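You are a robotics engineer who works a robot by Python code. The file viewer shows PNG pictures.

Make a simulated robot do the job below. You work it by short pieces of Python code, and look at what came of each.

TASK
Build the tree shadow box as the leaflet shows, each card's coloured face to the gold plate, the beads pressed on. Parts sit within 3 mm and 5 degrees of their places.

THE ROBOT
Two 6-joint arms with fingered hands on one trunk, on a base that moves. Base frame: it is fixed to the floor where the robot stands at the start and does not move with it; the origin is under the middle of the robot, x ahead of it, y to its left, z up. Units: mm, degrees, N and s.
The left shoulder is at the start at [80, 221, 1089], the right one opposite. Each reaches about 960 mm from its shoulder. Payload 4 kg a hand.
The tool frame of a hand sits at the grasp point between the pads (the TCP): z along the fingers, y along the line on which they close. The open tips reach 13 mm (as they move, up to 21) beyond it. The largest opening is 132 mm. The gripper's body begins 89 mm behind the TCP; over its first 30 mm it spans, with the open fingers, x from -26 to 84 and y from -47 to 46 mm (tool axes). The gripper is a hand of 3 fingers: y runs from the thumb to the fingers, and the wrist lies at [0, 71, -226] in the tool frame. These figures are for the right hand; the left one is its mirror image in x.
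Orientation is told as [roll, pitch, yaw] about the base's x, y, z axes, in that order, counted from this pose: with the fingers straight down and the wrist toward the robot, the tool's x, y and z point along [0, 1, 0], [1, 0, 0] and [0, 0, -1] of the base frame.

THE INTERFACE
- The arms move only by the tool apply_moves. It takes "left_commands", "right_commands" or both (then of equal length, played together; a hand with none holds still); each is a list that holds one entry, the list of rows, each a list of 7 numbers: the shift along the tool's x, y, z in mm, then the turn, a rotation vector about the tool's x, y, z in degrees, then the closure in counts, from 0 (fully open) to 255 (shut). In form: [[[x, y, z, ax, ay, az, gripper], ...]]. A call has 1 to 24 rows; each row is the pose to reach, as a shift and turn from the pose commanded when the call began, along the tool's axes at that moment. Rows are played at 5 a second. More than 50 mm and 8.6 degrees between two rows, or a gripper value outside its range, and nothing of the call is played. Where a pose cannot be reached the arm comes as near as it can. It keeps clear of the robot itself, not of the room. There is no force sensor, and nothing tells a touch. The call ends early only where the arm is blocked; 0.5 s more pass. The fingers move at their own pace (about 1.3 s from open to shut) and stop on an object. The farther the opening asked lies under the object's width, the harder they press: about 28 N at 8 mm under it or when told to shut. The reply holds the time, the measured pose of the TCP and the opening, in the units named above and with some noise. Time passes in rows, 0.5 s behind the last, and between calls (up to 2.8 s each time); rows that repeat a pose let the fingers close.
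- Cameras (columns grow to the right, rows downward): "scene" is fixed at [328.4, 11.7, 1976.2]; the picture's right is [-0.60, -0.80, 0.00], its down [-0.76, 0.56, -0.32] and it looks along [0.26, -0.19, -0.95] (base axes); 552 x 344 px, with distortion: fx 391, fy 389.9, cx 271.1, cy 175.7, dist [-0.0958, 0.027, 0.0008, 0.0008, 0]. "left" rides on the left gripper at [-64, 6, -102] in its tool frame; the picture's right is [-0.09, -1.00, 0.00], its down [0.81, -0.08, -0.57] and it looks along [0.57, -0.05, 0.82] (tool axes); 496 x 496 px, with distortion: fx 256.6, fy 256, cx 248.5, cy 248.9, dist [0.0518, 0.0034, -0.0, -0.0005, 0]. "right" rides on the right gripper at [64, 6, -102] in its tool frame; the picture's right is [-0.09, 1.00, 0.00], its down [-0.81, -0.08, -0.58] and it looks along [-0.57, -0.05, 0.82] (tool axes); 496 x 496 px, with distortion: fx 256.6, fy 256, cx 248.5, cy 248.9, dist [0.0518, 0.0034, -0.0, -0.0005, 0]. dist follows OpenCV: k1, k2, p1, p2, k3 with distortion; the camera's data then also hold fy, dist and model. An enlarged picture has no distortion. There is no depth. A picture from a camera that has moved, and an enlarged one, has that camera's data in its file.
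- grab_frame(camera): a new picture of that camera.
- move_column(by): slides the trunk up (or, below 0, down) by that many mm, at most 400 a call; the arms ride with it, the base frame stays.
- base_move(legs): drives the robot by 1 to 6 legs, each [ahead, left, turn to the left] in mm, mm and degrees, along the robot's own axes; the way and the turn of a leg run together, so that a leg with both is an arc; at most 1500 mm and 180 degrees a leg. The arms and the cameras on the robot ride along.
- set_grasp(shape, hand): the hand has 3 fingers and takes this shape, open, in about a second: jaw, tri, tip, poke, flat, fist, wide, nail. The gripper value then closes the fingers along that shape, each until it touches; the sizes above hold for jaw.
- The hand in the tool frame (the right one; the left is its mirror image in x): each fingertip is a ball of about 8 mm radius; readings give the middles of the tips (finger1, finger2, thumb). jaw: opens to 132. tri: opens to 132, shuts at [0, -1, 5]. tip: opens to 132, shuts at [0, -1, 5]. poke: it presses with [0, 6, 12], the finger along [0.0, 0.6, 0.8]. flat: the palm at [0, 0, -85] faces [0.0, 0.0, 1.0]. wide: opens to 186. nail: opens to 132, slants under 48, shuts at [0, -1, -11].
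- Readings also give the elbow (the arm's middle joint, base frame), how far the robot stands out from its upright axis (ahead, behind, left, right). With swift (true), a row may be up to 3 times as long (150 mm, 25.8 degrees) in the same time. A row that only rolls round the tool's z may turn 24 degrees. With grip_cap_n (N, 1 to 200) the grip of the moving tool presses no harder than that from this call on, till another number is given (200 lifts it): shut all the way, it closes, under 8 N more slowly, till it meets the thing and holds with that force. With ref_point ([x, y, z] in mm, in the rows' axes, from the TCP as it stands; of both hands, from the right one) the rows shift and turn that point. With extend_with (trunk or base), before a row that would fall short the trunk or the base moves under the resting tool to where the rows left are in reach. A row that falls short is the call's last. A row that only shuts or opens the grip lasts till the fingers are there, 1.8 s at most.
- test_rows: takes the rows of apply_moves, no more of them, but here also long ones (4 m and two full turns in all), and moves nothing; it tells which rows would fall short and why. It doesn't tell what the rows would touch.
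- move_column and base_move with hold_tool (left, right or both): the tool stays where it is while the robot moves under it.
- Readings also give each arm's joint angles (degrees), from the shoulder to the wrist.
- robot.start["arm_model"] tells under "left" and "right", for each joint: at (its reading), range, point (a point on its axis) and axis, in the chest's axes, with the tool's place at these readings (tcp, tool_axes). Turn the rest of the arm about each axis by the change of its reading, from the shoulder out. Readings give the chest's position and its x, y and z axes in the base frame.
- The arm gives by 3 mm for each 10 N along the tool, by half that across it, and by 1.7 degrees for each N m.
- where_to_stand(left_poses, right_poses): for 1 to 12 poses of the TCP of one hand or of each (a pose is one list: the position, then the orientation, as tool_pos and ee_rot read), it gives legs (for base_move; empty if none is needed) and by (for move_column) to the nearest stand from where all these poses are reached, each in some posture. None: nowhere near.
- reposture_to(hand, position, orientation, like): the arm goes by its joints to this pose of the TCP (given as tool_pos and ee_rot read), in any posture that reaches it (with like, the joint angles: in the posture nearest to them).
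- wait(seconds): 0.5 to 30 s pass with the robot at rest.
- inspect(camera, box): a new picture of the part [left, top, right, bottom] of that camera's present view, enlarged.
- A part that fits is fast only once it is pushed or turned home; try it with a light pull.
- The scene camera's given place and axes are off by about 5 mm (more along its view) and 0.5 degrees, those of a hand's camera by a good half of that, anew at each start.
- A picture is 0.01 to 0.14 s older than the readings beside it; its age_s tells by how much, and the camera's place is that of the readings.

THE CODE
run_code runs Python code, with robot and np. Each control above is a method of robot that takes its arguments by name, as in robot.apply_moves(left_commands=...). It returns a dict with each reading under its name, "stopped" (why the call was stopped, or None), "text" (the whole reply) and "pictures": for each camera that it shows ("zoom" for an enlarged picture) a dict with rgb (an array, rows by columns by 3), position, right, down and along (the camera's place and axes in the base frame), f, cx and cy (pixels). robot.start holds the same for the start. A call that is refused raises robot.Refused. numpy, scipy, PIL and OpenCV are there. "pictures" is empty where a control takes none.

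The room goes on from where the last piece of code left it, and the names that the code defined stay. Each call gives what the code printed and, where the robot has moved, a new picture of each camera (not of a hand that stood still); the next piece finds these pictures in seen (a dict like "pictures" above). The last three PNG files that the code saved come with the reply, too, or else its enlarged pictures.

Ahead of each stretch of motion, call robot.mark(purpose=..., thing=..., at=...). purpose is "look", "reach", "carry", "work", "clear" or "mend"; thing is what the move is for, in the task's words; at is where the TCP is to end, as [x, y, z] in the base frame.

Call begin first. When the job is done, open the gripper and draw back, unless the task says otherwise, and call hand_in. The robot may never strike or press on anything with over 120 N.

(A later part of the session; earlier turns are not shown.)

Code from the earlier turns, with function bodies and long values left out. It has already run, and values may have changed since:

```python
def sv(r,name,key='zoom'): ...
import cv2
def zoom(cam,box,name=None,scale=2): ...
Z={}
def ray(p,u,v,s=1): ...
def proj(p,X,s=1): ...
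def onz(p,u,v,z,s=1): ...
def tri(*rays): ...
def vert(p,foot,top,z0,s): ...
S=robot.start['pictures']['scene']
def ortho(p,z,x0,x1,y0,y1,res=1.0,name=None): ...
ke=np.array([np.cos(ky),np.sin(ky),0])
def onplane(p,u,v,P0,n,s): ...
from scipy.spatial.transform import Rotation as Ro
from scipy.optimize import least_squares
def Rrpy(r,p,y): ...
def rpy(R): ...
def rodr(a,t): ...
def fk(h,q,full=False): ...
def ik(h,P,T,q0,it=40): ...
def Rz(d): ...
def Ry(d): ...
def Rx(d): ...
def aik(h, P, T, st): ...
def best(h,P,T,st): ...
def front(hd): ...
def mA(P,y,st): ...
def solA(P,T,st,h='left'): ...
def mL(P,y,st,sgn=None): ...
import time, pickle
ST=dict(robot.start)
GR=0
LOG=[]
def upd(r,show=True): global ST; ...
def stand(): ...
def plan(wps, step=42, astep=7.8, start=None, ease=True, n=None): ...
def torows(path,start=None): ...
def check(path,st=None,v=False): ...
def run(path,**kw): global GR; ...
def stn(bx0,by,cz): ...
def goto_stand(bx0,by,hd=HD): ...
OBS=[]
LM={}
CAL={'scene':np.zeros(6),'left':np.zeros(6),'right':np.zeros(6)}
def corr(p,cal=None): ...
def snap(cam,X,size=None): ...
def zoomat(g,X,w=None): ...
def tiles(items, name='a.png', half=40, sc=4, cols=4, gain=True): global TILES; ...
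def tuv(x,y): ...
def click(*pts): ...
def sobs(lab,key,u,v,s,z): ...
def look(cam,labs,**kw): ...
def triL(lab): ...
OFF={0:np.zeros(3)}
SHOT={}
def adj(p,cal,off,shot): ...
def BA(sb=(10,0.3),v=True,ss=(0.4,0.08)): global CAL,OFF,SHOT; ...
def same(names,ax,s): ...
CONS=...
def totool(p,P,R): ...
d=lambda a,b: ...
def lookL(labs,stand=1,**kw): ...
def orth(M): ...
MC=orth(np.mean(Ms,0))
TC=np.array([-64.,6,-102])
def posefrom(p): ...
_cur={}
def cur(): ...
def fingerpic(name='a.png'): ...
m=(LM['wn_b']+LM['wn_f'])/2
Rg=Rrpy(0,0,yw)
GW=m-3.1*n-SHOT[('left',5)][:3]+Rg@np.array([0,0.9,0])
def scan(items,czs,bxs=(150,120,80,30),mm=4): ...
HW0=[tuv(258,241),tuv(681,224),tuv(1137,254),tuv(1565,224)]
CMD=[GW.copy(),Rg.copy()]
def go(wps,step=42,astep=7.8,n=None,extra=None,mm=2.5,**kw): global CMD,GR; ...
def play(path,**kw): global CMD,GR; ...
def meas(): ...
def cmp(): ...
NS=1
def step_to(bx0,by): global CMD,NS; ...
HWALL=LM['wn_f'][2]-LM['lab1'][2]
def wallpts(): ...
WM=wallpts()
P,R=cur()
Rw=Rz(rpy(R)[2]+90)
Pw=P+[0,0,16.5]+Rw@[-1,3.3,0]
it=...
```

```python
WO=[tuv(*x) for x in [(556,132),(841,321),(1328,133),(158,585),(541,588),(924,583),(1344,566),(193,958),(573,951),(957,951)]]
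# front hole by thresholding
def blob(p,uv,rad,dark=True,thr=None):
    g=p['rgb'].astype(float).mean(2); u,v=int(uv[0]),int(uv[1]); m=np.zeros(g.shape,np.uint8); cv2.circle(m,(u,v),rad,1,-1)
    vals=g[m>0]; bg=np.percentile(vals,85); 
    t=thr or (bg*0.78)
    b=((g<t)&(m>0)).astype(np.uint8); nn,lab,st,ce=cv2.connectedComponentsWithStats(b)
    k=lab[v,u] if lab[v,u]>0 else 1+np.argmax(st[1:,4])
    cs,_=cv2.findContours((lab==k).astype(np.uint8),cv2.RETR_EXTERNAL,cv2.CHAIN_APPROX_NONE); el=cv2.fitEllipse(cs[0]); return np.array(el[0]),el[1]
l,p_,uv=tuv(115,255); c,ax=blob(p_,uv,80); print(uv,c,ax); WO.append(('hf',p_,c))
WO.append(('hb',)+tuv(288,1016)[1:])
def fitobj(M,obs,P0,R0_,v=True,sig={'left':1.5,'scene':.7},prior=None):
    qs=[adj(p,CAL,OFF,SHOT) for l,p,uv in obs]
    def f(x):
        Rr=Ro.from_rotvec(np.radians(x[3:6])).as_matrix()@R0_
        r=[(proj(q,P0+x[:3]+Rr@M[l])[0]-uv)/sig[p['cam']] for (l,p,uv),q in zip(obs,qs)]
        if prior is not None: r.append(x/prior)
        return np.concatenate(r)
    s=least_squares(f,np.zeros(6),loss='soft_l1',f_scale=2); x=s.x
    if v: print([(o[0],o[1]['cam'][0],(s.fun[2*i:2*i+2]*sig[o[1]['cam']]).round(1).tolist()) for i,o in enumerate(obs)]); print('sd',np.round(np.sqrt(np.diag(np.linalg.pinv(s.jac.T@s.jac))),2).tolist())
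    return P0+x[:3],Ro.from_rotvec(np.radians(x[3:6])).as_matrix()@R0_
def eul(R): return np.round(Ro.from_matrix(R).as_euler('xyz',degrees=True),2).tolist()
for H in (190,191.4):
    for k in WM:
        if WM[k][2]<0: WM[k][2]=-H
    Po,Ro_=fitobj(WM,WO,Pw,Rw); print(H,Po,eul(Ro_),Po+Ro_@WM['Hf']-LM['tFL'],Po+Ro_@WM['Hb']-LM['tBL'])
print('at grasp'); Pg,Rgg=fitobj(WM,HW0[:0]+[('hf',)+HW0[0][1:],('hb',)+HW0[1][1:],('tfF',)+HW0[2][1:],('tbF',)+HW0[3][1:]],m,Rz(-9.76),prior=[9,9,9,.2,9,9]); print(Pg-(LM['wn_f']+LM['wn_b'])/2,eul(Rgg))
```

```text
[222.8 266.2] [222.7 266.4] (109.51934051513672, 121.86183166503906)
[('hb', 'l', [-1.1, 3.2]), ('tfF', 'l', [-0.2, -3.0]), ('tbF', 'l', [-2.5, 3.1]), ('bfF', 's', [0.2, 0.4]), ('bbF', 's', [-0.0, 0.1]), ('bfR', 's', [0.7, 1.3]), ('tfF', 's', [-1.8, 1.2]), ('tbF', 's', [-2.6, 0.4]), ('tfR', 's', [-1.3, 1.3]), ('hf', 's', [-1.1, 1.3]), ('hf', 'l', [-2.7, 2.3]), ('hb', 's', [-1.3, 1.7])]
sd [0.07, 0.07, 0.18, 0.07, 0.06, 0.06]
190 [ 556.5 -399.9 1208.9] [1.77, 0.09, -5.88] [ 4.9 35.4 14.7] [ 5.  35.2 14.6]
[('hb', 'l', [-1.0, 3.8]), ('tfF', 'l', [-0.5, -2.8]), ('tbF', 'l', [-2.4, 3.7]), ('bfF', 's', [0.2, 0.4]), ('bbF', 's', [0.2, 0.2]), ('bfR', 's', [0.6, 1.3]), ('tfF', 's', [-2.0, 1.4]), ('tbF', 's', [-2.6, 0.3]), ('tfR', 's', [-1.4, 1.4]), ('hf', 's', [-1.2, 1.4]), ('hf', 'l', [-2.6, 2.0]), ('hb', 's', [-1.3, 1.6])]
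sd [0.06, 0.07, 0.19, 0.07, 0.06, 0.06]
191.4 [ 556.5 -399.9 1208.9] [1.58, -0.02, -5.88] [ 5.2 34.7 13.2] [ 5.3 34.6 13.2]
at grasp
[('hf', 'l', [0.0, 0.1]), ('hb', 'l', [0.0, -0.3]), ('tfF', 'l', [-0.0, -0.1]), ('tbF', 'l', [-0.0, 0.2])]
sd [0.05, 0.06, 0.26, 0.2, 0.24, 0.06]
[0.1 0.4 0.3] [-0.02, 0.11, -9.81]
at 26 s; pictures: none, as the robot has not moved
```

```python
from scipy.sparse import lil_matrix
DIM=dict(hs=52.1,L=66.,t=5.8,H=191.,cw=75.,ch=190.,ct=1.2)
OBJ={}  # name -> dict(kind,P,R)
def model(kind,D):
    if kind=='wall':
        M={'hf':(-D['hs'],0,0),'hb':(D['hs'],0,0),'Hf':(-D['hs'],0,-D['H']),'Hb':(D['hs'],0,-D['H'])}
        for a,sx in (('f',-1),('b',1)):
            for b,sy in (('F',1),('R',-1)):
                M['t'+a+b]=(sx*D['L'],sy*D['t'],0); M['b'+a+b]=(sx*D['L'],sy*D['t'],-D['H'])
    if kind=='card':  # x toward the back, y left, z up; origin top centre
        M={}
        for a,z in (('t',0),('b',-D['ch'])):
            for b,sy in (('L',1),('R',-1)):
                for c,sx in (('f',-1),('m',0),('k',1)): M[a+b+c]=(sx*D['ct'],sy*D['cw'],z)
    return {k:np.array(v,float) for k,v in M.items()}
def pt(l,lm,ob,Ms):
    if isinstance(l,tuple): o=ob[l[0]]; return o['P']+o['R']@Ms[o['kind']][l[1]]
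    return lm[l]
def OP(o,k): return OBJ[o]['P']+OBJ[o]['R']@model(OBJ[o]['kind'],DIM)[k]
OCONS=[]
def BA(v=True,ss=(0.8,0.1)):
    global CAL,SHOT
    labs=sorted({o[0] for o in OBS if not isinstance(o[0],tuple)}); obs_=sorted({o[0][0] for o in OBS if isinstance(o[0],tuple)})
    shots=sorted({(o[1]['cam'],o[1]['shot']) for o in OBS if o[1]['cam']!='scene'},key=str); cams=['scene','left','right']; dk=list(DIM)
    def unpack(x):
        cal={c:x[6*i:6*i+6] for i,c in enumerate(cams)}; k=18
        sh={s:x[k+6*i:k+6*i+6] for i,s in enumerate(shots)}; k+=6*len(shots)
        lm={l:x[k+3*i:k+3*i+3] for i,l in enumerate(labs)}; k+=3*len(labs)
        ob={o:dict(kind=OBJ[o]['kind'],P=x[k+6*i:k+6*i+3],R=Ro.from_rotvec(np.radians(x[k+6*i+3:k+6*i+6])).as_matrix()@OBJ[o]['R']) for i,o in enumerate(obs_)}; k+=6*len(obs_)
        return cal,sh,lm,ob,dict(zip(dk,x[k:]))
    x0=np.concatenate([CAL[c] for c in cams]+[SHOT.get(s,np.zeros(6)) for s in shots]+[LM[l] for l in labs]+[np.r_[OBJ[o]['P'],0,0,0] for o in obs_]+[[DIM[k] for k in dk]])
    grp={}
    for l,p,uv in OBS: grp.setdefault((p['cam'],p['shot']),[]).append((l,p,uv))
    G=[(g[0][1],[l for l,_,_ in g],np.array([[(uv[0]-p['cx'])/p['f'],(uv[1]-p['cy'])/p['f']] for _,p,uv in g]),np.array([p['f'] for _,p,_ in g])) for g in grp.values()]
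    def pix(cal,sh,lm,ob,D):
        out=[]; Ms={k:model(k,D) for k in('wall','card')}
        for p,ls,xy,f in G:
            q=adj(p,cal,{},sh); X=np.array([pt(l,lm,ob,Ms) for l in ls])-q['position']; c=X@np.array([q['right'],q['down'],q['along']]).T
            out.append((c[:,:2]/c[:,2:]-xy)*f[:,None])
        return out
    def f(x):
        cal,sh,lm,ob,D=unpack(x); r=[e.ravel()/(.6 if g[0]['cam']=='scene' else 1.2) for g,e in zip(G,pix(cal,sh,lm,ob,D))]
        r.append(cal['scene']/[5,5,10,.5,.5,.5]); r.append(cal['left']/[3,3,3,.3,.3,.3]); r.append(cal['right']/[3,3,3,.3,.3,.3])
        r+=[sh[s]/np.repeat(ss,3) for s in shots]; r.append((x-x0)[18+6*len(shots):]/100)
        r+=[np.atleast_1d(c(lm)) for c in CONS]; r+=[np.atleast_1d(c(lm,ob,D)) for c in OCONS]
        return np.concatenate(r)
    s=least_squares(f,x0,loss='soft_l1',f_scale=2,x_scale='jac',max_nfev=30); cal,sh,lm,ob,D=unpack(s.x)
    err=pix(cal,sh,lm,ob,D)
    CAL=cal; SHOT=sh; LM.update(lm); OBJ.update(ob); DIM.update(D); OFF.clear()
    sd=np.sqrt(np.diag(np.linalg.pinv(s.jac.T@s.jac)))
    if v:
        print('cost',round(s.cost,1),{k:round(float(x),2) for k,x in D.items()})
        for i,c in enumerate(cams[:2]): print(c,np.round(cal[c],2).tolist(),'sd',np.round(sd[6*i:6*i+6],2).tolist())
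        print('shots',{k[1]:np.round(o,2).tolist() for k,o in sh.items() if k[0]=='left'})
        for (p,ls,_,_),e_ in zip(G,err):
            bad=[(l,np.round(x,1).tolist()) for l,x in zip(ls,e_) if np.linalg.norm(x)>(1.3 if p['cam']=='scene' else 2.5)]
            if bad: print(p['cam'],p['shot'],bad)
nrm=np.linalg.norm
OCONS=[lambda lm,ob,D:[(nrm(lm['wn_f']-lm['wn_b'])-2*D['hs'])/.1,(nrm(lm['wf_f']-lm['wf_b'])-2*D['hs'])/.1,(nrm(lm['tFR']-lm['tBR'])-2*D['hs'])/.2,(lm['wn_f'][2]-lm['lab1'][2]-D['H']-.2)/.3,(nrm(lm['whiteL']-lm['whiteR'])-2*D['cw'])/.5,(lm['whiteL'][2]-lm['lab1'][2]-D['ch']-.2)/.4]]
OBJ['A1']=dict(kind='wall',P=Po,R=Ro_); OBS+=[(('A1',l),p,uv) for l,p,uv in WO]
OBJ['A0']=dict(kind='wall',P=Pg,R=Rgg); OBS+=[(('A0',k),)+h[1:] for k,h in zip(('hf','hb','tfF','tbF'),HW0)]
OCONS.append(lambda lm,ob,D:[(ob['A0']['P'][2]-lm['wn_f'][2])/.15,ob['A0']['R'][2,0]/.001,ob['A0']['R'][2,1]/.005,((ob['A0']['P']-(lm['wn_f']+lm['wn_b'])/2)@ke)/.2])
t0=time.time(); BA(); print(time.time()-t0)
print(OBJ['A1']['P'],eul(OBJ['A1']['R']),OP('A1','Hf')-LM['tFL'],OP('A1','Hb')-LM['tBL'])
print([(k,LM[k].round(1).tolist()) for k in('tFL','tBL','tFR','tBR','fFL','lab1','wn_f')])
```

```text
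cost 23.1 {'hs': 52.06, 'L': 65.89, 't': 5.79, 'H': 190.83, 'cw': 74.95, 'ch': 190.04, 'ct': 1.2}
scene [0.46, 3.95, 4.18, -0.3, 0.02, 0.41] sd [1.83, 2.08, 2.61, 0.08, 0.08, 0.12]
left [-0.49, 0.32, -0.69, 0.03, 0.08, 0.23] sd [1.18, 1.44, 1.84, 0.08, 0.12, 0.13]
shots {3: [-0.0, 0.11, -0.63, -0.04, 0.03, -0.04], 4: [-0.32, 0.16, 0.18, -0.04, -0.06, -0.02], 5: [0.61, 0.2, 0.04, 0.01, -0.01, -0.01], 6: [-0.41, -0.33, 0.28, -0.03, -0.0, 0.04], 9: [0.21, -0.29, 0.12, 0.05, 0.04, 0.01]}
scene s [('brownR', [-0.4, -1.4])]
6.126760721206665
[ 555.8 -400.3 1208.6] [1.72, -0.11, -5.9] [ 5.4 35.1 13.4] [ 5.5 34.9 13.6]
[('tFL', [499.5, -424.3, 1004.4]), ('tBL', [603.1, -434.9, 1004.4]), ('tFR', [482.2, -587.8, 1004.4]), ('tBR', [585.8, -598.5, 1004.4]), ('fFL', [499.5, -424.3, 797.8]), ('lab1', [574.2, -11.0, 783.2]), ('wn_f', [593.4, -105.0, 974.3])]
at 26 s; pictures: none, as the robot has not moved
```

```python
def handnow(p=None):
    # hand pose in the landmark frame, from the picture pose and its fitted shot offset
    P,R=cur(); s=SHOT.get(('left',len(LOG)),np.zeros(6)); Rr=Ro.from_rotvec(np.radians(s[3:])).as_matrix()
    C=P+R@TC; R2=Rr@R
    return C+s[:3]-R2@TC,R2
def anchor():
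    global CMD; CMD=list(handnow())
def hand_for(o,Pt,Rt):
    # hand pose that puts object o (as last fitted, with the hand at CMD) at Pt,Rt
    D=Rt@o['R'].T; return Pt+D@(CMD[0]-o['P']),D@CMD[1]
def yawof(a,b): v=a-b; return float(np.degrees(np.arctan2(v[1],v[0])))
anchor()
wl=(LM['tFL']+LM['tBL'])/2; yl=yawof(LM['tBL'],LM['tFL'])
Pt=wl+[0,0,DIM['H']+4]; Ph,Rh=hand_for(OBJ['A1'],Pt,Rz(yl)); print(Ph,rpy(Rh))
r=go([(Ph,Rh,255)],step=14); cmp()
def wallviews(Pt,Rt,sk=('bfF','bbF','bfR','tfF','tbF','tfR','hf','hb'),lk=('tFR','tBR','g2','g3')):
    M=model('wall',DIM)
    return lookL([(k,Pt+Rt@M[k]) for k in('hf','hb','tfF','tbF')]+list(lk))+look('scene',[(k,Pt+Rt@M[k]) for k in sk])
it=wallviews(Pt,Rz(yl)); tiles(it,half=60,sc=3,cols=4)
```

```text
[ 551.1 -432.2 1185.8] [ -0.3  -1.7 -96. ]
t 27.3 stop None P [551.1, -431.2, 1186.5] R [0.0, -1.8, -96.1] op 14.8 q [22.1, 17.4, 0.0, 114.2, -37.0, -109.5, -133.3] base [34.8, -834.9, -4.8] chest [38.8, -838.0, 1564.0]
cmd [ 551.1 -432.2 1185.8] [-0.28, -1.74, -96.01] cam [ 551.8 -432.4 1186.4] [-0.06, -1.8, -96.07] read [551.1, -431.2, 1186.5] [0.0, -1.8, -96.1]
at 27 s; pictures: scene, left, a.png
```

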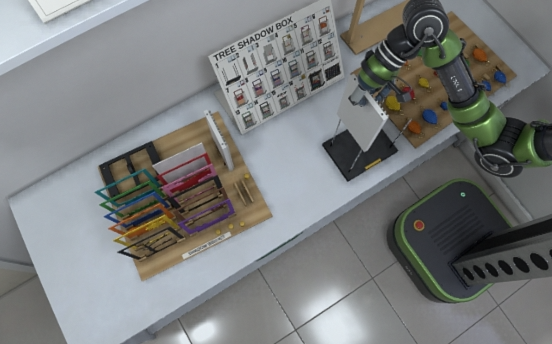

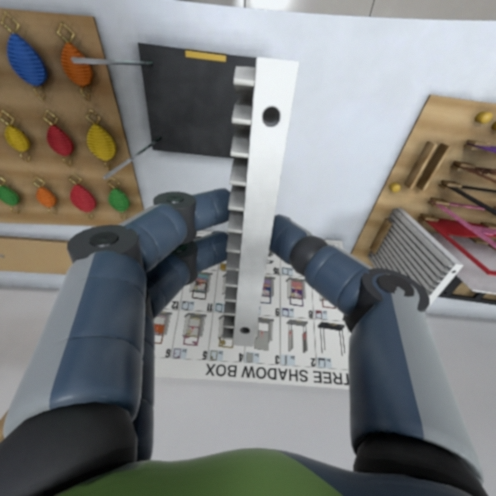

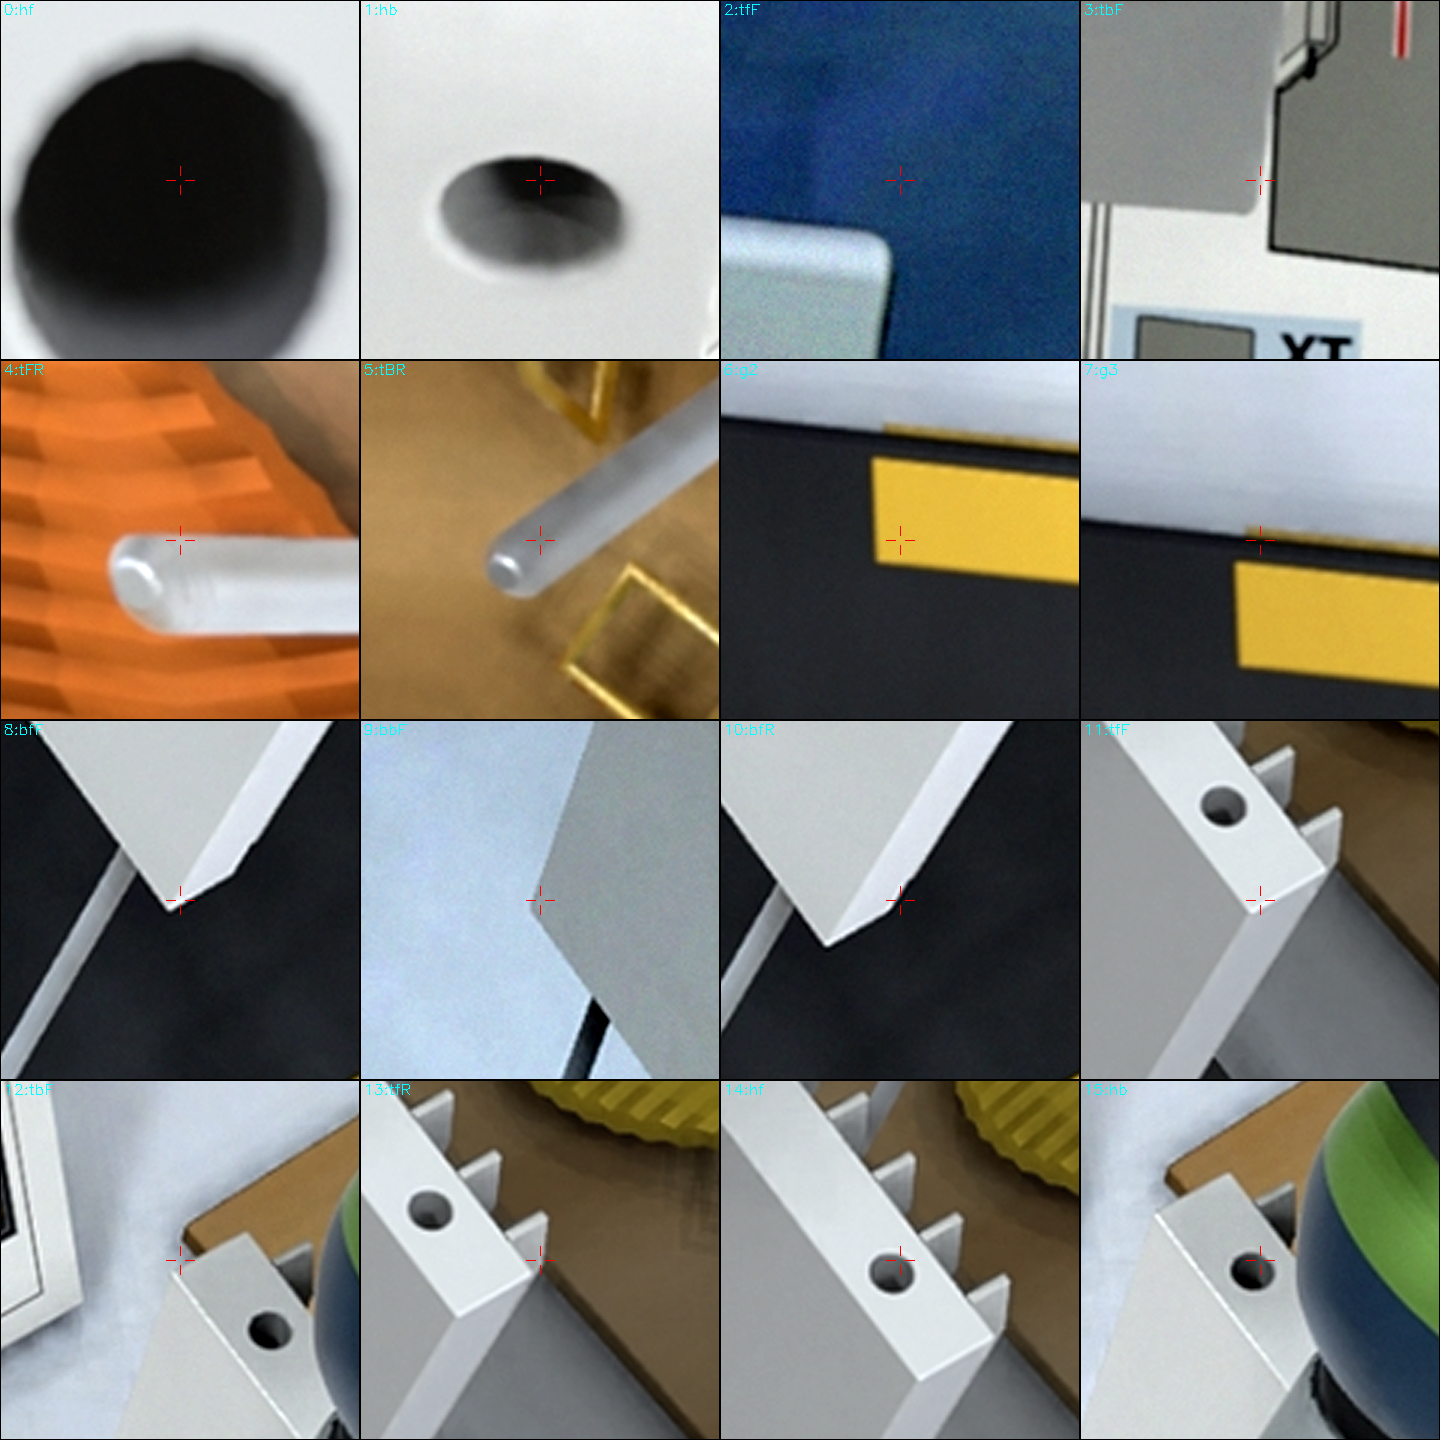

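```python
def oclick(o,*pts):
    for x,y in pts:
        lab,p,uv=tuv(x,y); OBS.append(((o,lab),p,uv))
def ohole(o,x,y,rad=80):
    l,p,uv=tuv(x,y); c,ax=blob(p,uv,rad); OBS.append(((o,l),p,c)); return c-uv
OBJ['A2']=dict(kind='wall',P=Pt.copy(),R=Rz(yl))
print(ohole('A2',172,225))
oclick('A2',(532,213),(894,233),(1256,215),(170,911),(529,908),(891,909),(1253,913),(171,1271),(532,1273),(891,1273),(1253,1271))
click((135,577),(503,571),(877,562),(1235,562))
BA()
def wallrep(o,side='L'):
    f,b=(('Hf','Hb') if side=='L' else ('Hb','Hf'))
    print(OBJ[o]['P'],eul(OBJ[o]['R']),'front',(OP(o,f)-LM['tF'+side]).round(2).tolist(),'back',(OP(o,b)-LM['tB'+side]).round(2).tolist())
wallrep('A2'); print(handnow()[0])
```

```text
[0.6 0.2]
cost 28.2 {'hs': 52.19, 'L': 66.05, 't': 5.82, 'H': 191.03, 'cw': 75.09, 'ch': 190.28, 'ct': 1.2}
scene [0.37, 4.13, 2.49, -0.27, 0.0, 0.3] sd [1.78, 2.03, 2.45, 0.08, 0.08, 0.11]
left [-0.15, 0.55, -0.58, 0.03, 0.14, 0.14] sd [1.16, 1.43, 1.83, 0.07, 0.11, 0.11]
shots {10: [-0.67, 0.87, -0.62, 0.05, 0.04, 0.02], 3: [0.01, 0.11, -0.6, -0.03, 0.03, -0.04], 4: [-0.21, 0.09, 0.26, -0.05, -0.07, -0.02], 5: [0.69, 0.12, 0.04, 0.01, -0.02, -0.02], 6: [-0.32, -0.42, 0.22, -0.04, -0.01, 0.03], 9: [0.61, -0.94, 0.68, 0.03, 0.02, 0.01]}
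scene s [('brownR', [-0.4, -1.4])]
[ 551.6 -428.4 1198.9] [0.1, -0.12, -5.73] front [-0.17, 1.95, 3.34] back [-0.08, 1.93, 3.55]
[ 551.1 -431.4 1185.7]
at 27 s; pictures: none, as the robot has not moved
```

```python
anchor()
wl=(LM['tFL']+LM['tBL'])/2; yl=yawof(LM['tBL'],LM['tFL'])
Pt=wl+[0,0,DIM['H']+1.2]; Ph,Rh=hand_for(OBJ['A2'],Pt,Rz(yl))
r=go([(Ph,Rh,255)],n=1); cmp()
it=wallviews(Pt,Rz(yl),sk=('bfF','bbF','tfF','hf','hb'),lk=('tFR','tBR','g2')); tiles(it,half=45,sc=4,cols=4)
```

```text
t 27.9 stop None P [552.5, -433.6, 1185.7] R [0.0, -1.8, -96.1] op 15.5 q [21.9, 17.2, 0.0, 114.0, -37.0, -109.4, -133.0] base [34.8, -835.0, -4.8] chest [38.9, -838.0, 1564.0]
cmd [ 551.6 -433.1 1183.5] [-0.23, -1.85, -96.04] cam [ 552.5 -431.6 1183.1] [-0.19, -1.97, -96.05] read [552.5, -433.6, 1185.7] [0.0, -1.8, -96.1]
at 28 s; pictures: scene, a.png
```

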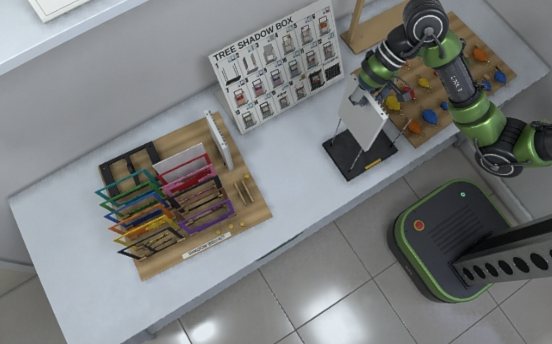

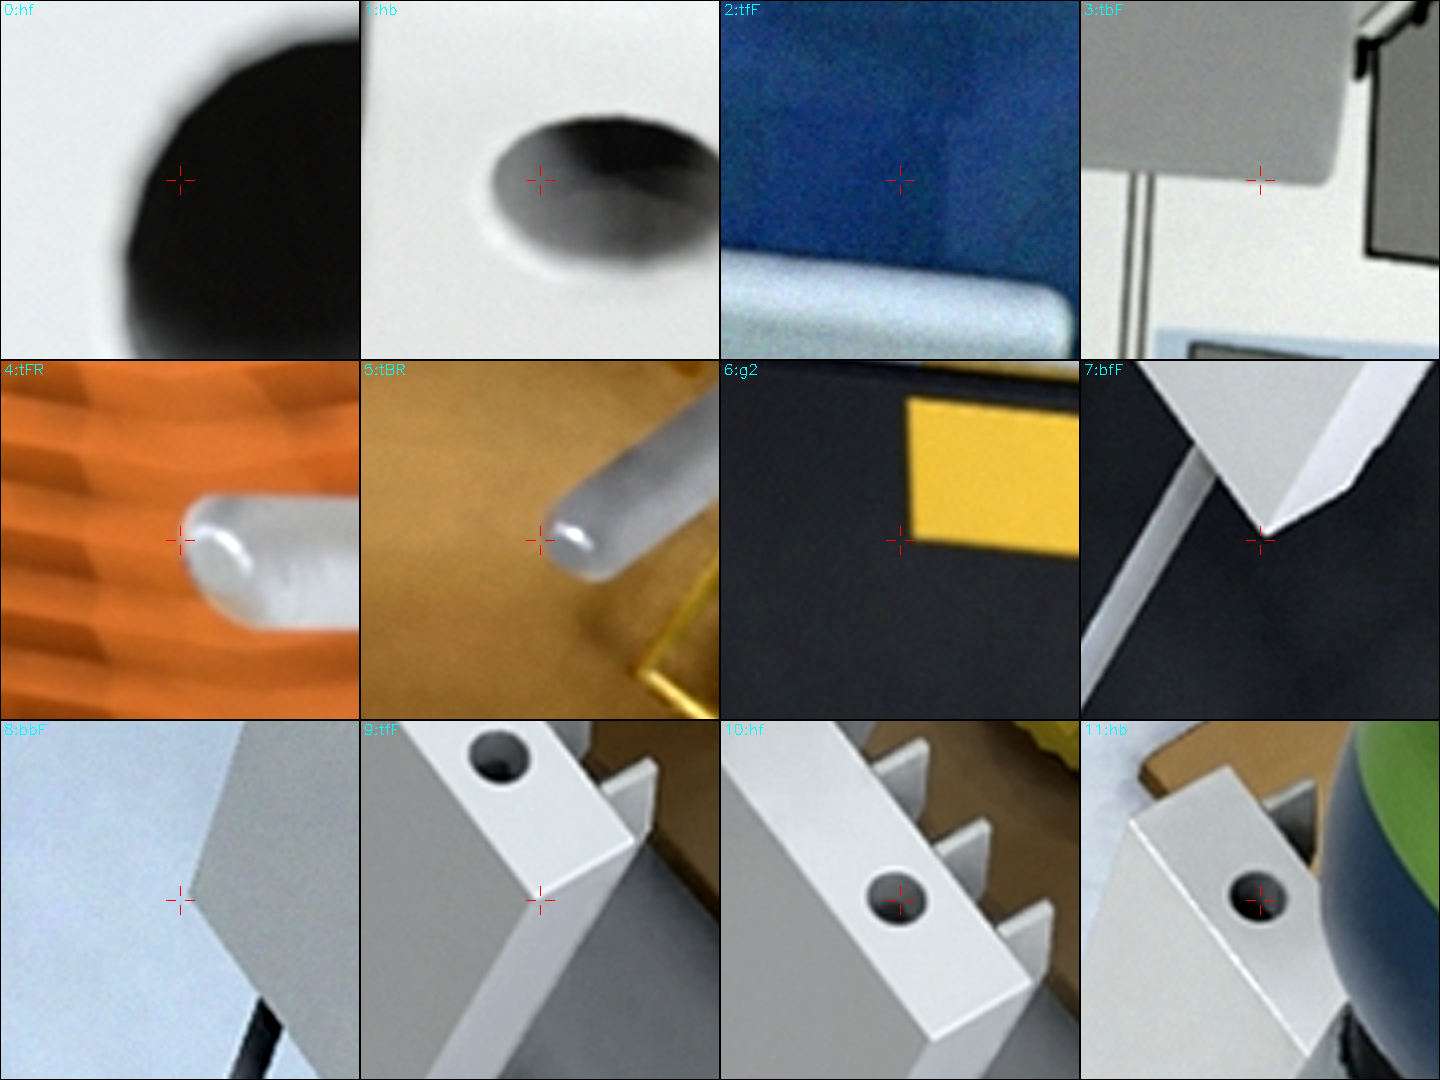

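```python
OBJ['A3']=dict(kind='wall',P=Pt.copy(),R=Rz(yl))
print(ohole('A3',330,290))
oclick('A3',(613,192),(1079,290),(1330,187),(1266,537),(188,893),(537,899),(896,898),(1257,896))
click((218,552),(571,541),(913,539))
BA(v=False); wallrep('A3')
anchor()
wl=(LM['tFL']+LM['tBL'])/2; yl=yawof(LM['tBL'],LM['tFL'])
Ph,Rh=hand_for(OBJ['A3'],wl+[0,0,DIM['H']+0.5],Rz(yl))
path=[(Ph,Rh,255)]+[(Ph-[0,0,dz],Rh,255) for dz in (2,5,9,14)]
r=play(path); cmp()
Pt=wl+[0,0,DIM['H']-13.5]
it=wallviews(Pt,Rz(yl),sk=('bfF','bbF','tfF','hf','hb'),lk=('tFR','tBR','g2')); tiles(it,half=45,sc=4,cols=4)
```

```text
[ 2.4 -7. ]
[ 552.3 -429.  1197.1] [-0.38, 0.1, -5.93] front [-0.24, -0.49, 2.13] back [-0.18, -0.89, 1.96]
t 29.4 stop None P [550.5, -435.3, 1169.0] R [-0.6, -1.6, -95.6] op 15.5 q [21.4, 16.1, 0.0, 112.5, -37.3, -107.9, -131.1] base [34.7, -835.0, -4.8] chest [38.8, -838.0, 1564.1]
cmd [ 551.8 -432.9 1168.2] [-0.02, -1.51, -95.82] cam [ 552.3 -433.3 1167.4] [-0.52, -1.56, -95.5] read [550.5, -435.3, 1169.0] [-0.6, -1.6, -95.6]
at 29 s; pictures: scene, left, a.png
```

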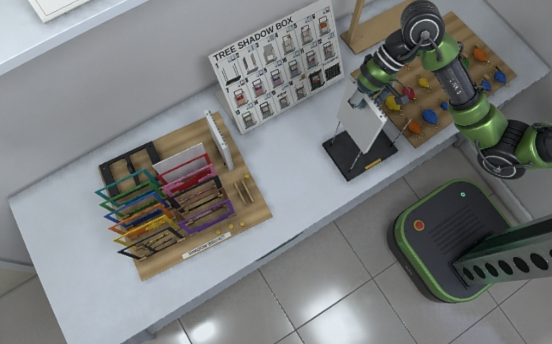

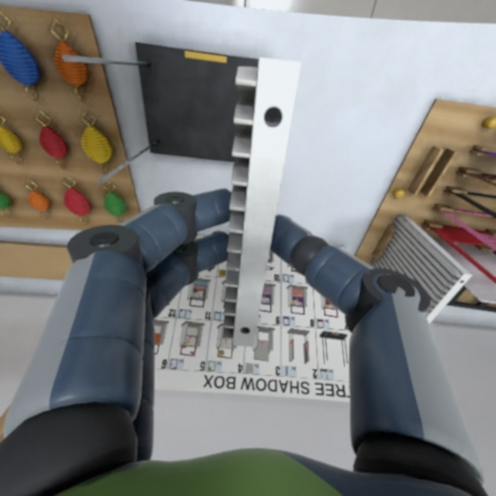

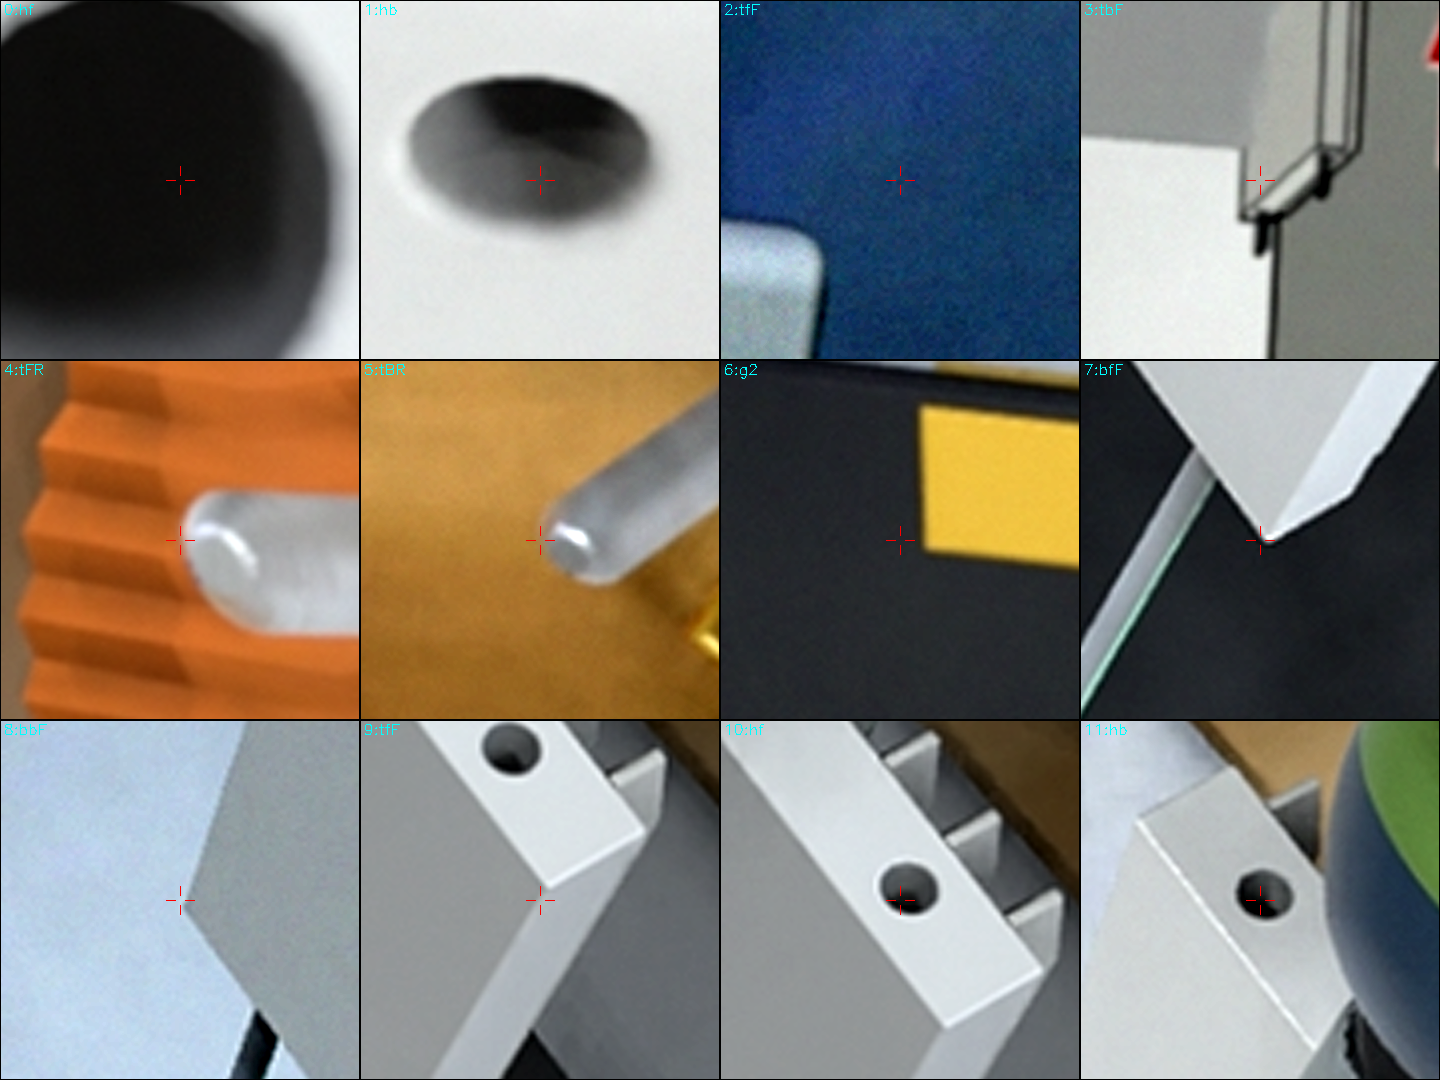

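```python
OBJ['A4']=dict(kind='wall',P=Pt.copy(),R=Rz(yl))
print(ohole('A4',130,220))
oclick('A4',(529,152),(828,229),(1268,545),(183,905),(548,888),(909,887),(1264,894))
click((218,556),(572,545),(925,548))
BA(); wallrep('A4')
for o,s in (('A1',9),('A2',10),('A3',11),('A4',12)):
    p_=[p for l,p,uv in OBS if p['cam']=='left' and p['shot']==s][0]; q=adj(p_,CAL,{},SHOT)
    Rc=np.array([q['right'],q['down'],q['along']]).T@MC.T; Pc=q['position']-Rc@TC
    print(o,Pc,np.round(rpy(Rc),2).tolist(),'in hand',np.round(Rc.T@(OBJ[o]['P']-Pc),2).tolist(),eul(np.diag([1,-1,-1])@Rc.T@OBJ[o]['R']))
```

```text
[-1.3 -1.1]
cost 35.1 {'hs': 52.11, 'L': 65.94, 't': 5.81, 'H': 190.49, 'cw': 74.92, 'ch': 189.79, 'ct': 1.2}
scene [0.32, 4.47, 4.51, -0.26, 0.01, 0.3] sd [1.73, 1.99, 2.27, 0.08, 0.08, 0.1]
left [-0.28, 0.22, -0.75, 0.02, 0.14, 0.14] sd [1.14, 1.42, 1.82, 0.07, 0.1, 0.1]
shots {10: [-0.39, 1.67, -0.98, 0.03, 0.06, 0.03], 11: [-0.65, -0.78, 0.47, 0.09, -0.09, 0.03], 12: [0.03, -0.49, 0.3, -0.04, 0.03, -0.07], 3: [0.0, 0.11, -0.58, -0.03, 0.03, -0.04], 4: [-0.17, 0.16, 0.15, -0.05, -0.06, -0.02], 5: [0.75, 0.18, -0.01, 0.0, -0.01, -0.01], 6: [-0.29, -0.38, 0.23, -0.04, -0.0, 0.04], 9: [0.88, -0.2, 0.3, 0.02, 0.03, 0.02]}
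scene s [('brownR', [-0.4, -1.3]), (('A1', 'tbF'), [-1.1, -0.7])]
[ 552.5 -430.7 1181.1] [0.29, 0.4, -5.6] front [-0.81, -0.36, -13.5] back [-0.68, -0.14, -14.22]
A1 [ 556.1 -402.4 1196. ] [-0.2, 0.15, -96.12] in hand [0.05, -2.54, -12.66] [1.58, -0.31, 0.32]
A2 [ 551.1 -430.6 1186.1] [-0.15, -1.58, -96.07] in hand [0.05, -2.55, -12.65] [1.69, -0.28, 0.35]
A3 [ 551.7 -432.2 1184.4] [-0.14, -1.68, -96.06] in hand [0.13, -2.98, -12.76] [1.3, -0.05, 0.13]
A4 [ 552.  -433.9 1168.4] [-0.58, -1.41, -95.61] in hand [0.06, -2.84, -12.8] [1.7, -0.19, 0.03]
at 29 s; pictures: none, as the robot has not moved
```

```python
robot.mark(purpose='work',thing='side wall',at=[552,-433,976])
anchor()
wl=(LM['tFL']+LM['tBL'])/2; yl=yawof(LM['tBL'],LM['tFL'])
Ph,Rh=hand_for(OBJ['A4'],wl+[0,0,DIM['H']-14],Rz(yl))
path=[(Ph-[0,0,dz],Rh,255) for dz in (4,11,20,32,45,59,73,86,95)]
r=play(path); cmp()
Pt=wl+[0,0,DIM['H']-14-95]
it=look('scene',[(k,Pt+Rz(yl)@model('wall',DIM)[k]) for k in ('bfF','bbF','tfF','hf','hb')]+['g2','tFR','tBR']); tiles(it,half=45,sc=4,cols=4)
```

```text
t 31.8 stop None P [550.2, -432.6, 1074.4] R [0.4, -1.8, -96.2] op 15.6 q [22.0, 9.6, 0.0, 104.3, -34.6, -94.9, -122.4] base [34.7, -835.0, -4.8] chest [38.7, -838.0, 1564.0]
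cmd [ 551.9 -432.6 1072.6] [-0.15, -1.89, -95.71] cam [ 550.6 -431.6 1073.4] [0.31, -1.86, -96.17] read [550.2, -432.6, 1074.4] [0.4, -1.8, -96.2]
at 32 s; pictures: scene, left, a.png
```

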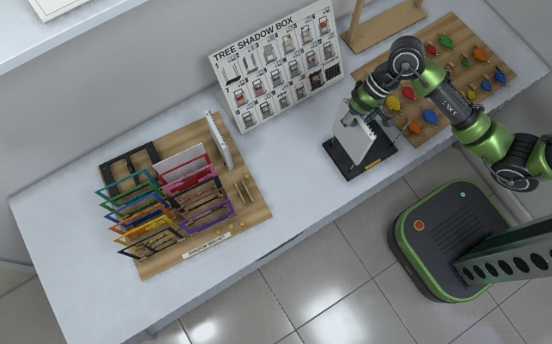

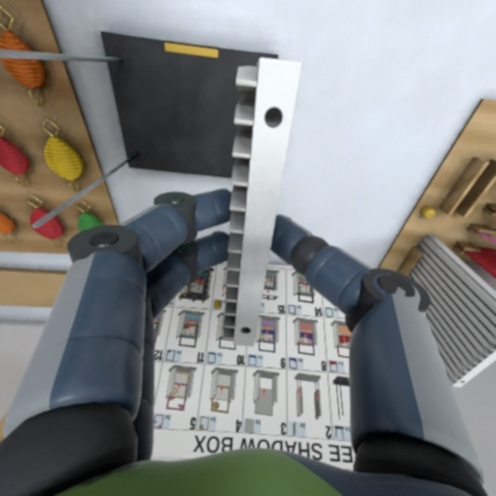

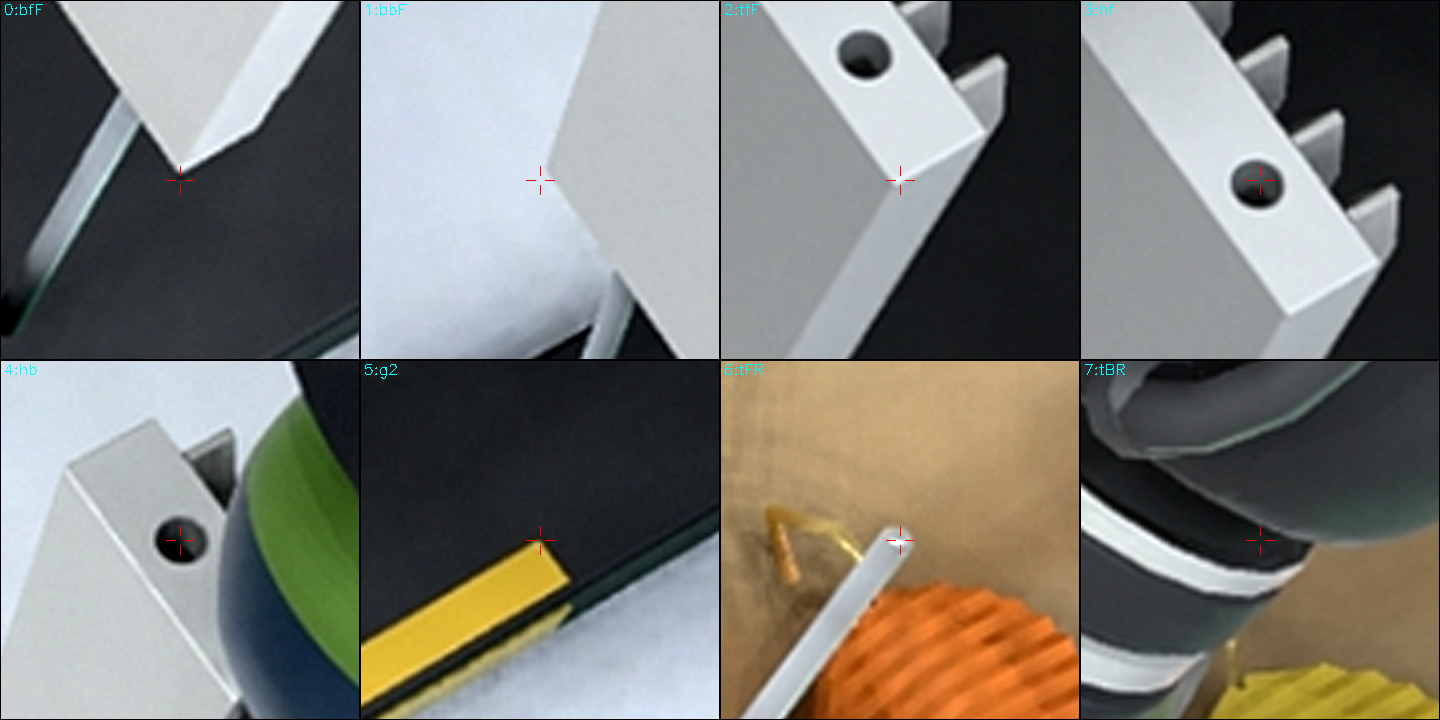

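```python
Ph,Rh=CMD
path=[(Ph-[0,0,dz],Rh,255) for dz in (7,20,35,50,65,78,88,94,97,98.2)]+[(Ph-[0,0,98.2],Rh,185)]
r=play(path); cmp()
Pt=wl+[0,0,DIM['H']-206.6]
it=look('scene',[(k,Pt+Rz(yl)@model('wall',DIM)[k]) for k in ('bfF','bbF','tfF','tbF')]+['g2','tFR','tFL','tBL']); tiles(it,half=45,sc=4,cols=4)
```

```text
t 35.0 stop None P [551.5, -432.1, 976.6] R [0.1, -1.7, -96.1] op 36.9 q [22.0, 7.4, 0.0, 90.4, -34.8, -81.9, -113.3] base [34.7, -834.9, -4.8] chest [38.4, -838.2, 1564.1]
cmd [ 551.9 -432.6  974.4] [-0.15, -1.89, -95.71] cam [ 552.3 -431.1  975.9] [0.22, -1.78, -96.05] read [551.5, -432.1, 976.6] [0.1, -1.7, -96.1]
at 35 s; pictures: scene, left, a.png
```

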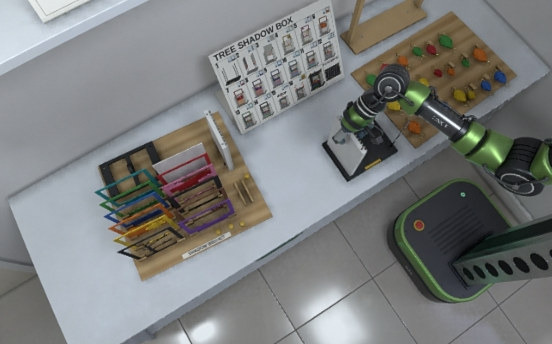

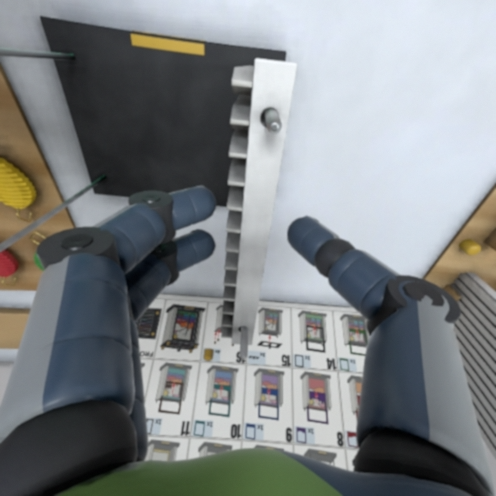

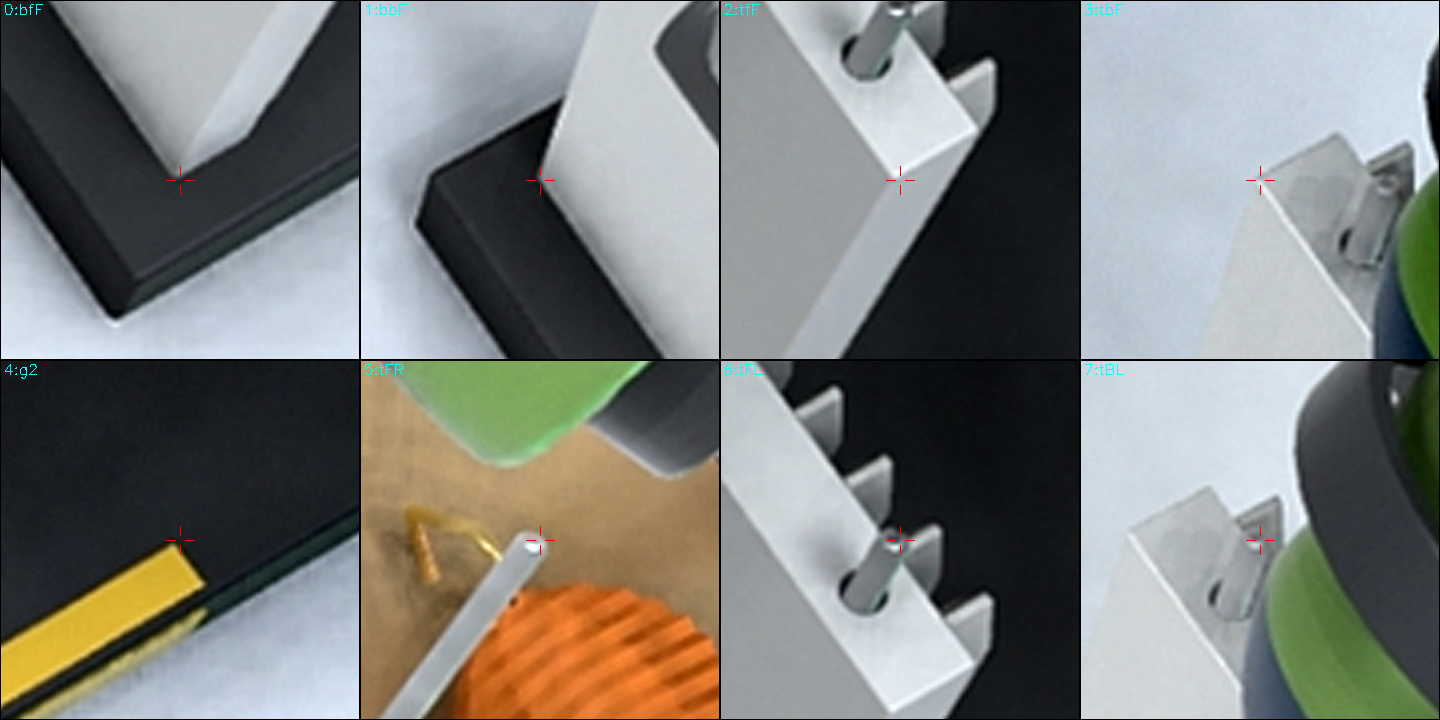

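```python
def segd(a,b,c,d_):
    t=np.linspace(0,1,60)[:,None]; A=a+(b-a)*t; v=d_-c; s=np.clip((A-c)@v/max(v@v,1e-9),0,1)[:,None]
    return np.linalg.norm(A-(c+s*v),axis=1).min()
SC=corr(Z['r1'])['position']
def vis(X,P,R,st):
    m_,q,el=solA(P,R,st)
    if q is None: return None
    sh=Rz(st[2])@np.array([77.3,221,0])+[st[0],st[1],st[3]]; Wp=P+R@np.array([0,70.6,-225.6])
    caps=[(sh,sh+[0,0,110],78),(sh,el,45),(el,el,62),(el,Wp,45),(Wp,Wp,60),(Wp,P+R@[0,0,-130],48),(P+R@[-70,6,-115],P+R@[0,0,-150],22)]
    return round(min(segd(SC,X,a,b)-r_ for a,b,r_ in caps))
wr=(LM['tFR']+LM['tBR'])/2; Pp=wr+[0,3,180]; Rp=Rrpy(0,0,84.2)
eb=Rz(-5.85)[:,0]; nb=Rz(-5.85)[:,1]
for bx,by in [(150,-525),(150,-560),(80,-570),(30,-590),(150,-400),(150,-300),(150,-240),(100,-260),(30,-340)]:
    st=stn(bx,by,1564)
    print(bx,by,round(solA(Pp,Rp,st)[0],1),[vis(wr+a*eb+b*nb+[0,0,c],Pp,Rp,st) for a,b,c in[(-66,6,0),(66,6,0),(-66,6,190),(66,6,190)]],'view',round(solA(Pp+[8,75,10],Rp,st)[0],1),[vis(wr+a*eb+(b+75)*nb+[0,0,c],Pp+[8,75,10],Rp,st) for a,b,c in[(-66,6,10),(66,6,10),(-66,6,200),(66,6,200)]])
```

```text
150 -525 7.1 [-9, 46, -33, 8] view -0.2 [-2, 41, -35, 1]
150 -560 4.3 [3, 54, -36, 11] view -3.1 [9, 48, -44, 3]
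80 -570 4.5 [21, 64, -35, 15] view -2.4 [24, 56, -33, 3]
30 -590 4.6 [37, 73, -25, 15] view -1.9 [37, 63, -23, 3]
150 -400 16.9 [-38, 23, -13, -1] view 9.7 [-40, 17, -13, -9]
150 -300 25.6 [-29, 8, -2, -8] view 17.7 [-27, 2, 1, -15]
150 -240 26.3 [-21, 0, 3, -11] view 23.0 [-17, -7, 7, -18]
100 -260 31.3 [-40, 14, -9, -5] view 22.5 [-34, 4, -4, -13]
30 -340 26.1 [-16, 38, -28, 5] view 17.8 [-22, 27, -26, -4]
at 35 s; pictures: none, as the robot has not moved
```

```python
def tilted(yaw,tilt,az): return Rz(az)@Ry(-tilt)@Rz(-az)@Rrpy(0,0,yaw)
for cz in (1564,1584):
  st=stn(148,-540,cz); sh=Rz(st[2])@np.array([77.3,221,0])+[st[0],st[1],st[3]]
  for Pq in [(720,-200,1000),(750,-180,1020),(790,-170,1160),(830,-170,1160),(750,-200,1160)]:
    az=yawof(np.array(Pq),sh)
    for tl in range(0,60):
        m_,q,el=solA(Pq,tilted(az,tl,az),st)
        if m_>4: break
    print(cz,Pq,round(az),tl,q.round())
  print('pick',solA([797,-143,959],Rrpy(0,0,-99.8),st)[:2],'place',solA(Pp+[0,0,8],Rp,st)[:2])
lf=corr(S|{'cam':'scene'}); 
for q in [(241,134),(344,76)]: print(onz(lf,*q,778))
b0=onz(lf,241,134,778); b1=onz(lf,344,76,778); ud=(b1-b0)/nrm(b1-b0); print(onplane(lf,209,55,b0,ud,1))
```

```text
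1564 (720, -200, 1000) 14 28 [  18.   17.    0.   82.    0. -111.    0.]
1564 (750, -180, 1020) 15 29 [  20.   22.    0.   77.    0. -111.    0.]
1564 (790, -170, 1160) 15 49 [  20.   21.    0.   98.    0. -110.    0.]
1564 (830, -170, 1160) 14 45 [  19.   29.    0.   87.    0. -111.    0.]
1564 (750, -200, 1160) 13 51 [  18.   13.    0.  109.    0. -111.    0.]
pick (np.float64(18.008607910098988), array([ 15.7,  40.6,   0. ,  35.1, -41.4, -65.8, -96.6])) place (np.float64(4.892237108487095), array([ -24.8,   12.9,    0. ,  121.1,   38.9, -110.1,  135.4]))
1584 (720, -200, 1000) 14 24 [  18.   20.    0.   75.    0. -111.    0.]
1584 (750, -180, 1020) 15 24 [  20.   26.    0.   69.    0. -111.    0.]
1584 (790, -170, 1160) 15 46 [  20.   22.    0.   95.    0. -110.    0.]
1584 (830, -170, 1160) 14 42 [  19.   30.    0.   83.    0. -111.    0.]
1584 (750, -200, 1160) 13 49 [  18.   13.    0.  106.    0. -110.    0.]
pick (np.float64(6.330784530673606), array([ 15.7,  44.8,   0. ,  23.4, -43.9, -60.3, -90.9])) place (np.float64(7.502743581613274), array([ -24.8,   11. ,    0. ,  119.7,   38.2, -107.5,  133.2]))
[ 821.4 -229.9  778. ]
[ 787.6 -653.   778. ]
[ 954.7 -240.6 1060. ]
at 35 s; pictures: none, as the robot has not moved
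```

```python
robot.mark(purpose='clear',thing='side wall',at=[560,-428,1050])
Ph,Rh=CMD
r=go([(Ph+[0,0,40],Rh,185),(Ph+[25,10,80],Rrpy(0,0,-98),185)],step=36)
robot.mark(purpose='reach',thing='side wall',at=[797,-143,959])
r=step_to(148,-535); CMD=list(meas()); cmp()
mf=(LM['wf_f']+LM['wf_b'])/2; yf=yawof(LM['wf_b'],LM['wf_f']); nf=Rz(yf)[:,1]; print(mf,yf)
r=go([(mf-3.1*nf+[-10,0,55],Rrpy(0,0,yf-90),185),(mf-3.1*nf+[0,0,24],Rrpy(0,0,yf-90),185)]); cmp()
it=lookL(['wf_f','wf_b','wf_c3','kitBR','whiteR','redR']); tiles(it,half=70,sc=3,cols=3)
```

```text
Traceback (most recent call last):
  File "code39", line 10, in go
    mg=check(path)
  File "code22", line 40, in check
    m,q,e=solA(P,R,st); ms.append(m)
          ~~~~^^^^^^^^
  File "code18", line 6, in solA
    o=aik(h,P,T,st)
  File "code13", line 15, in aik
    c=(D*D-lu*lu-lf*lf)/(2*lu*lf)
                 ~~^~~
TypeError: unsupported operand type(s) for *: 'dict' and 'dict'
at 35 s; pictures: none, as the robot has not moved
```

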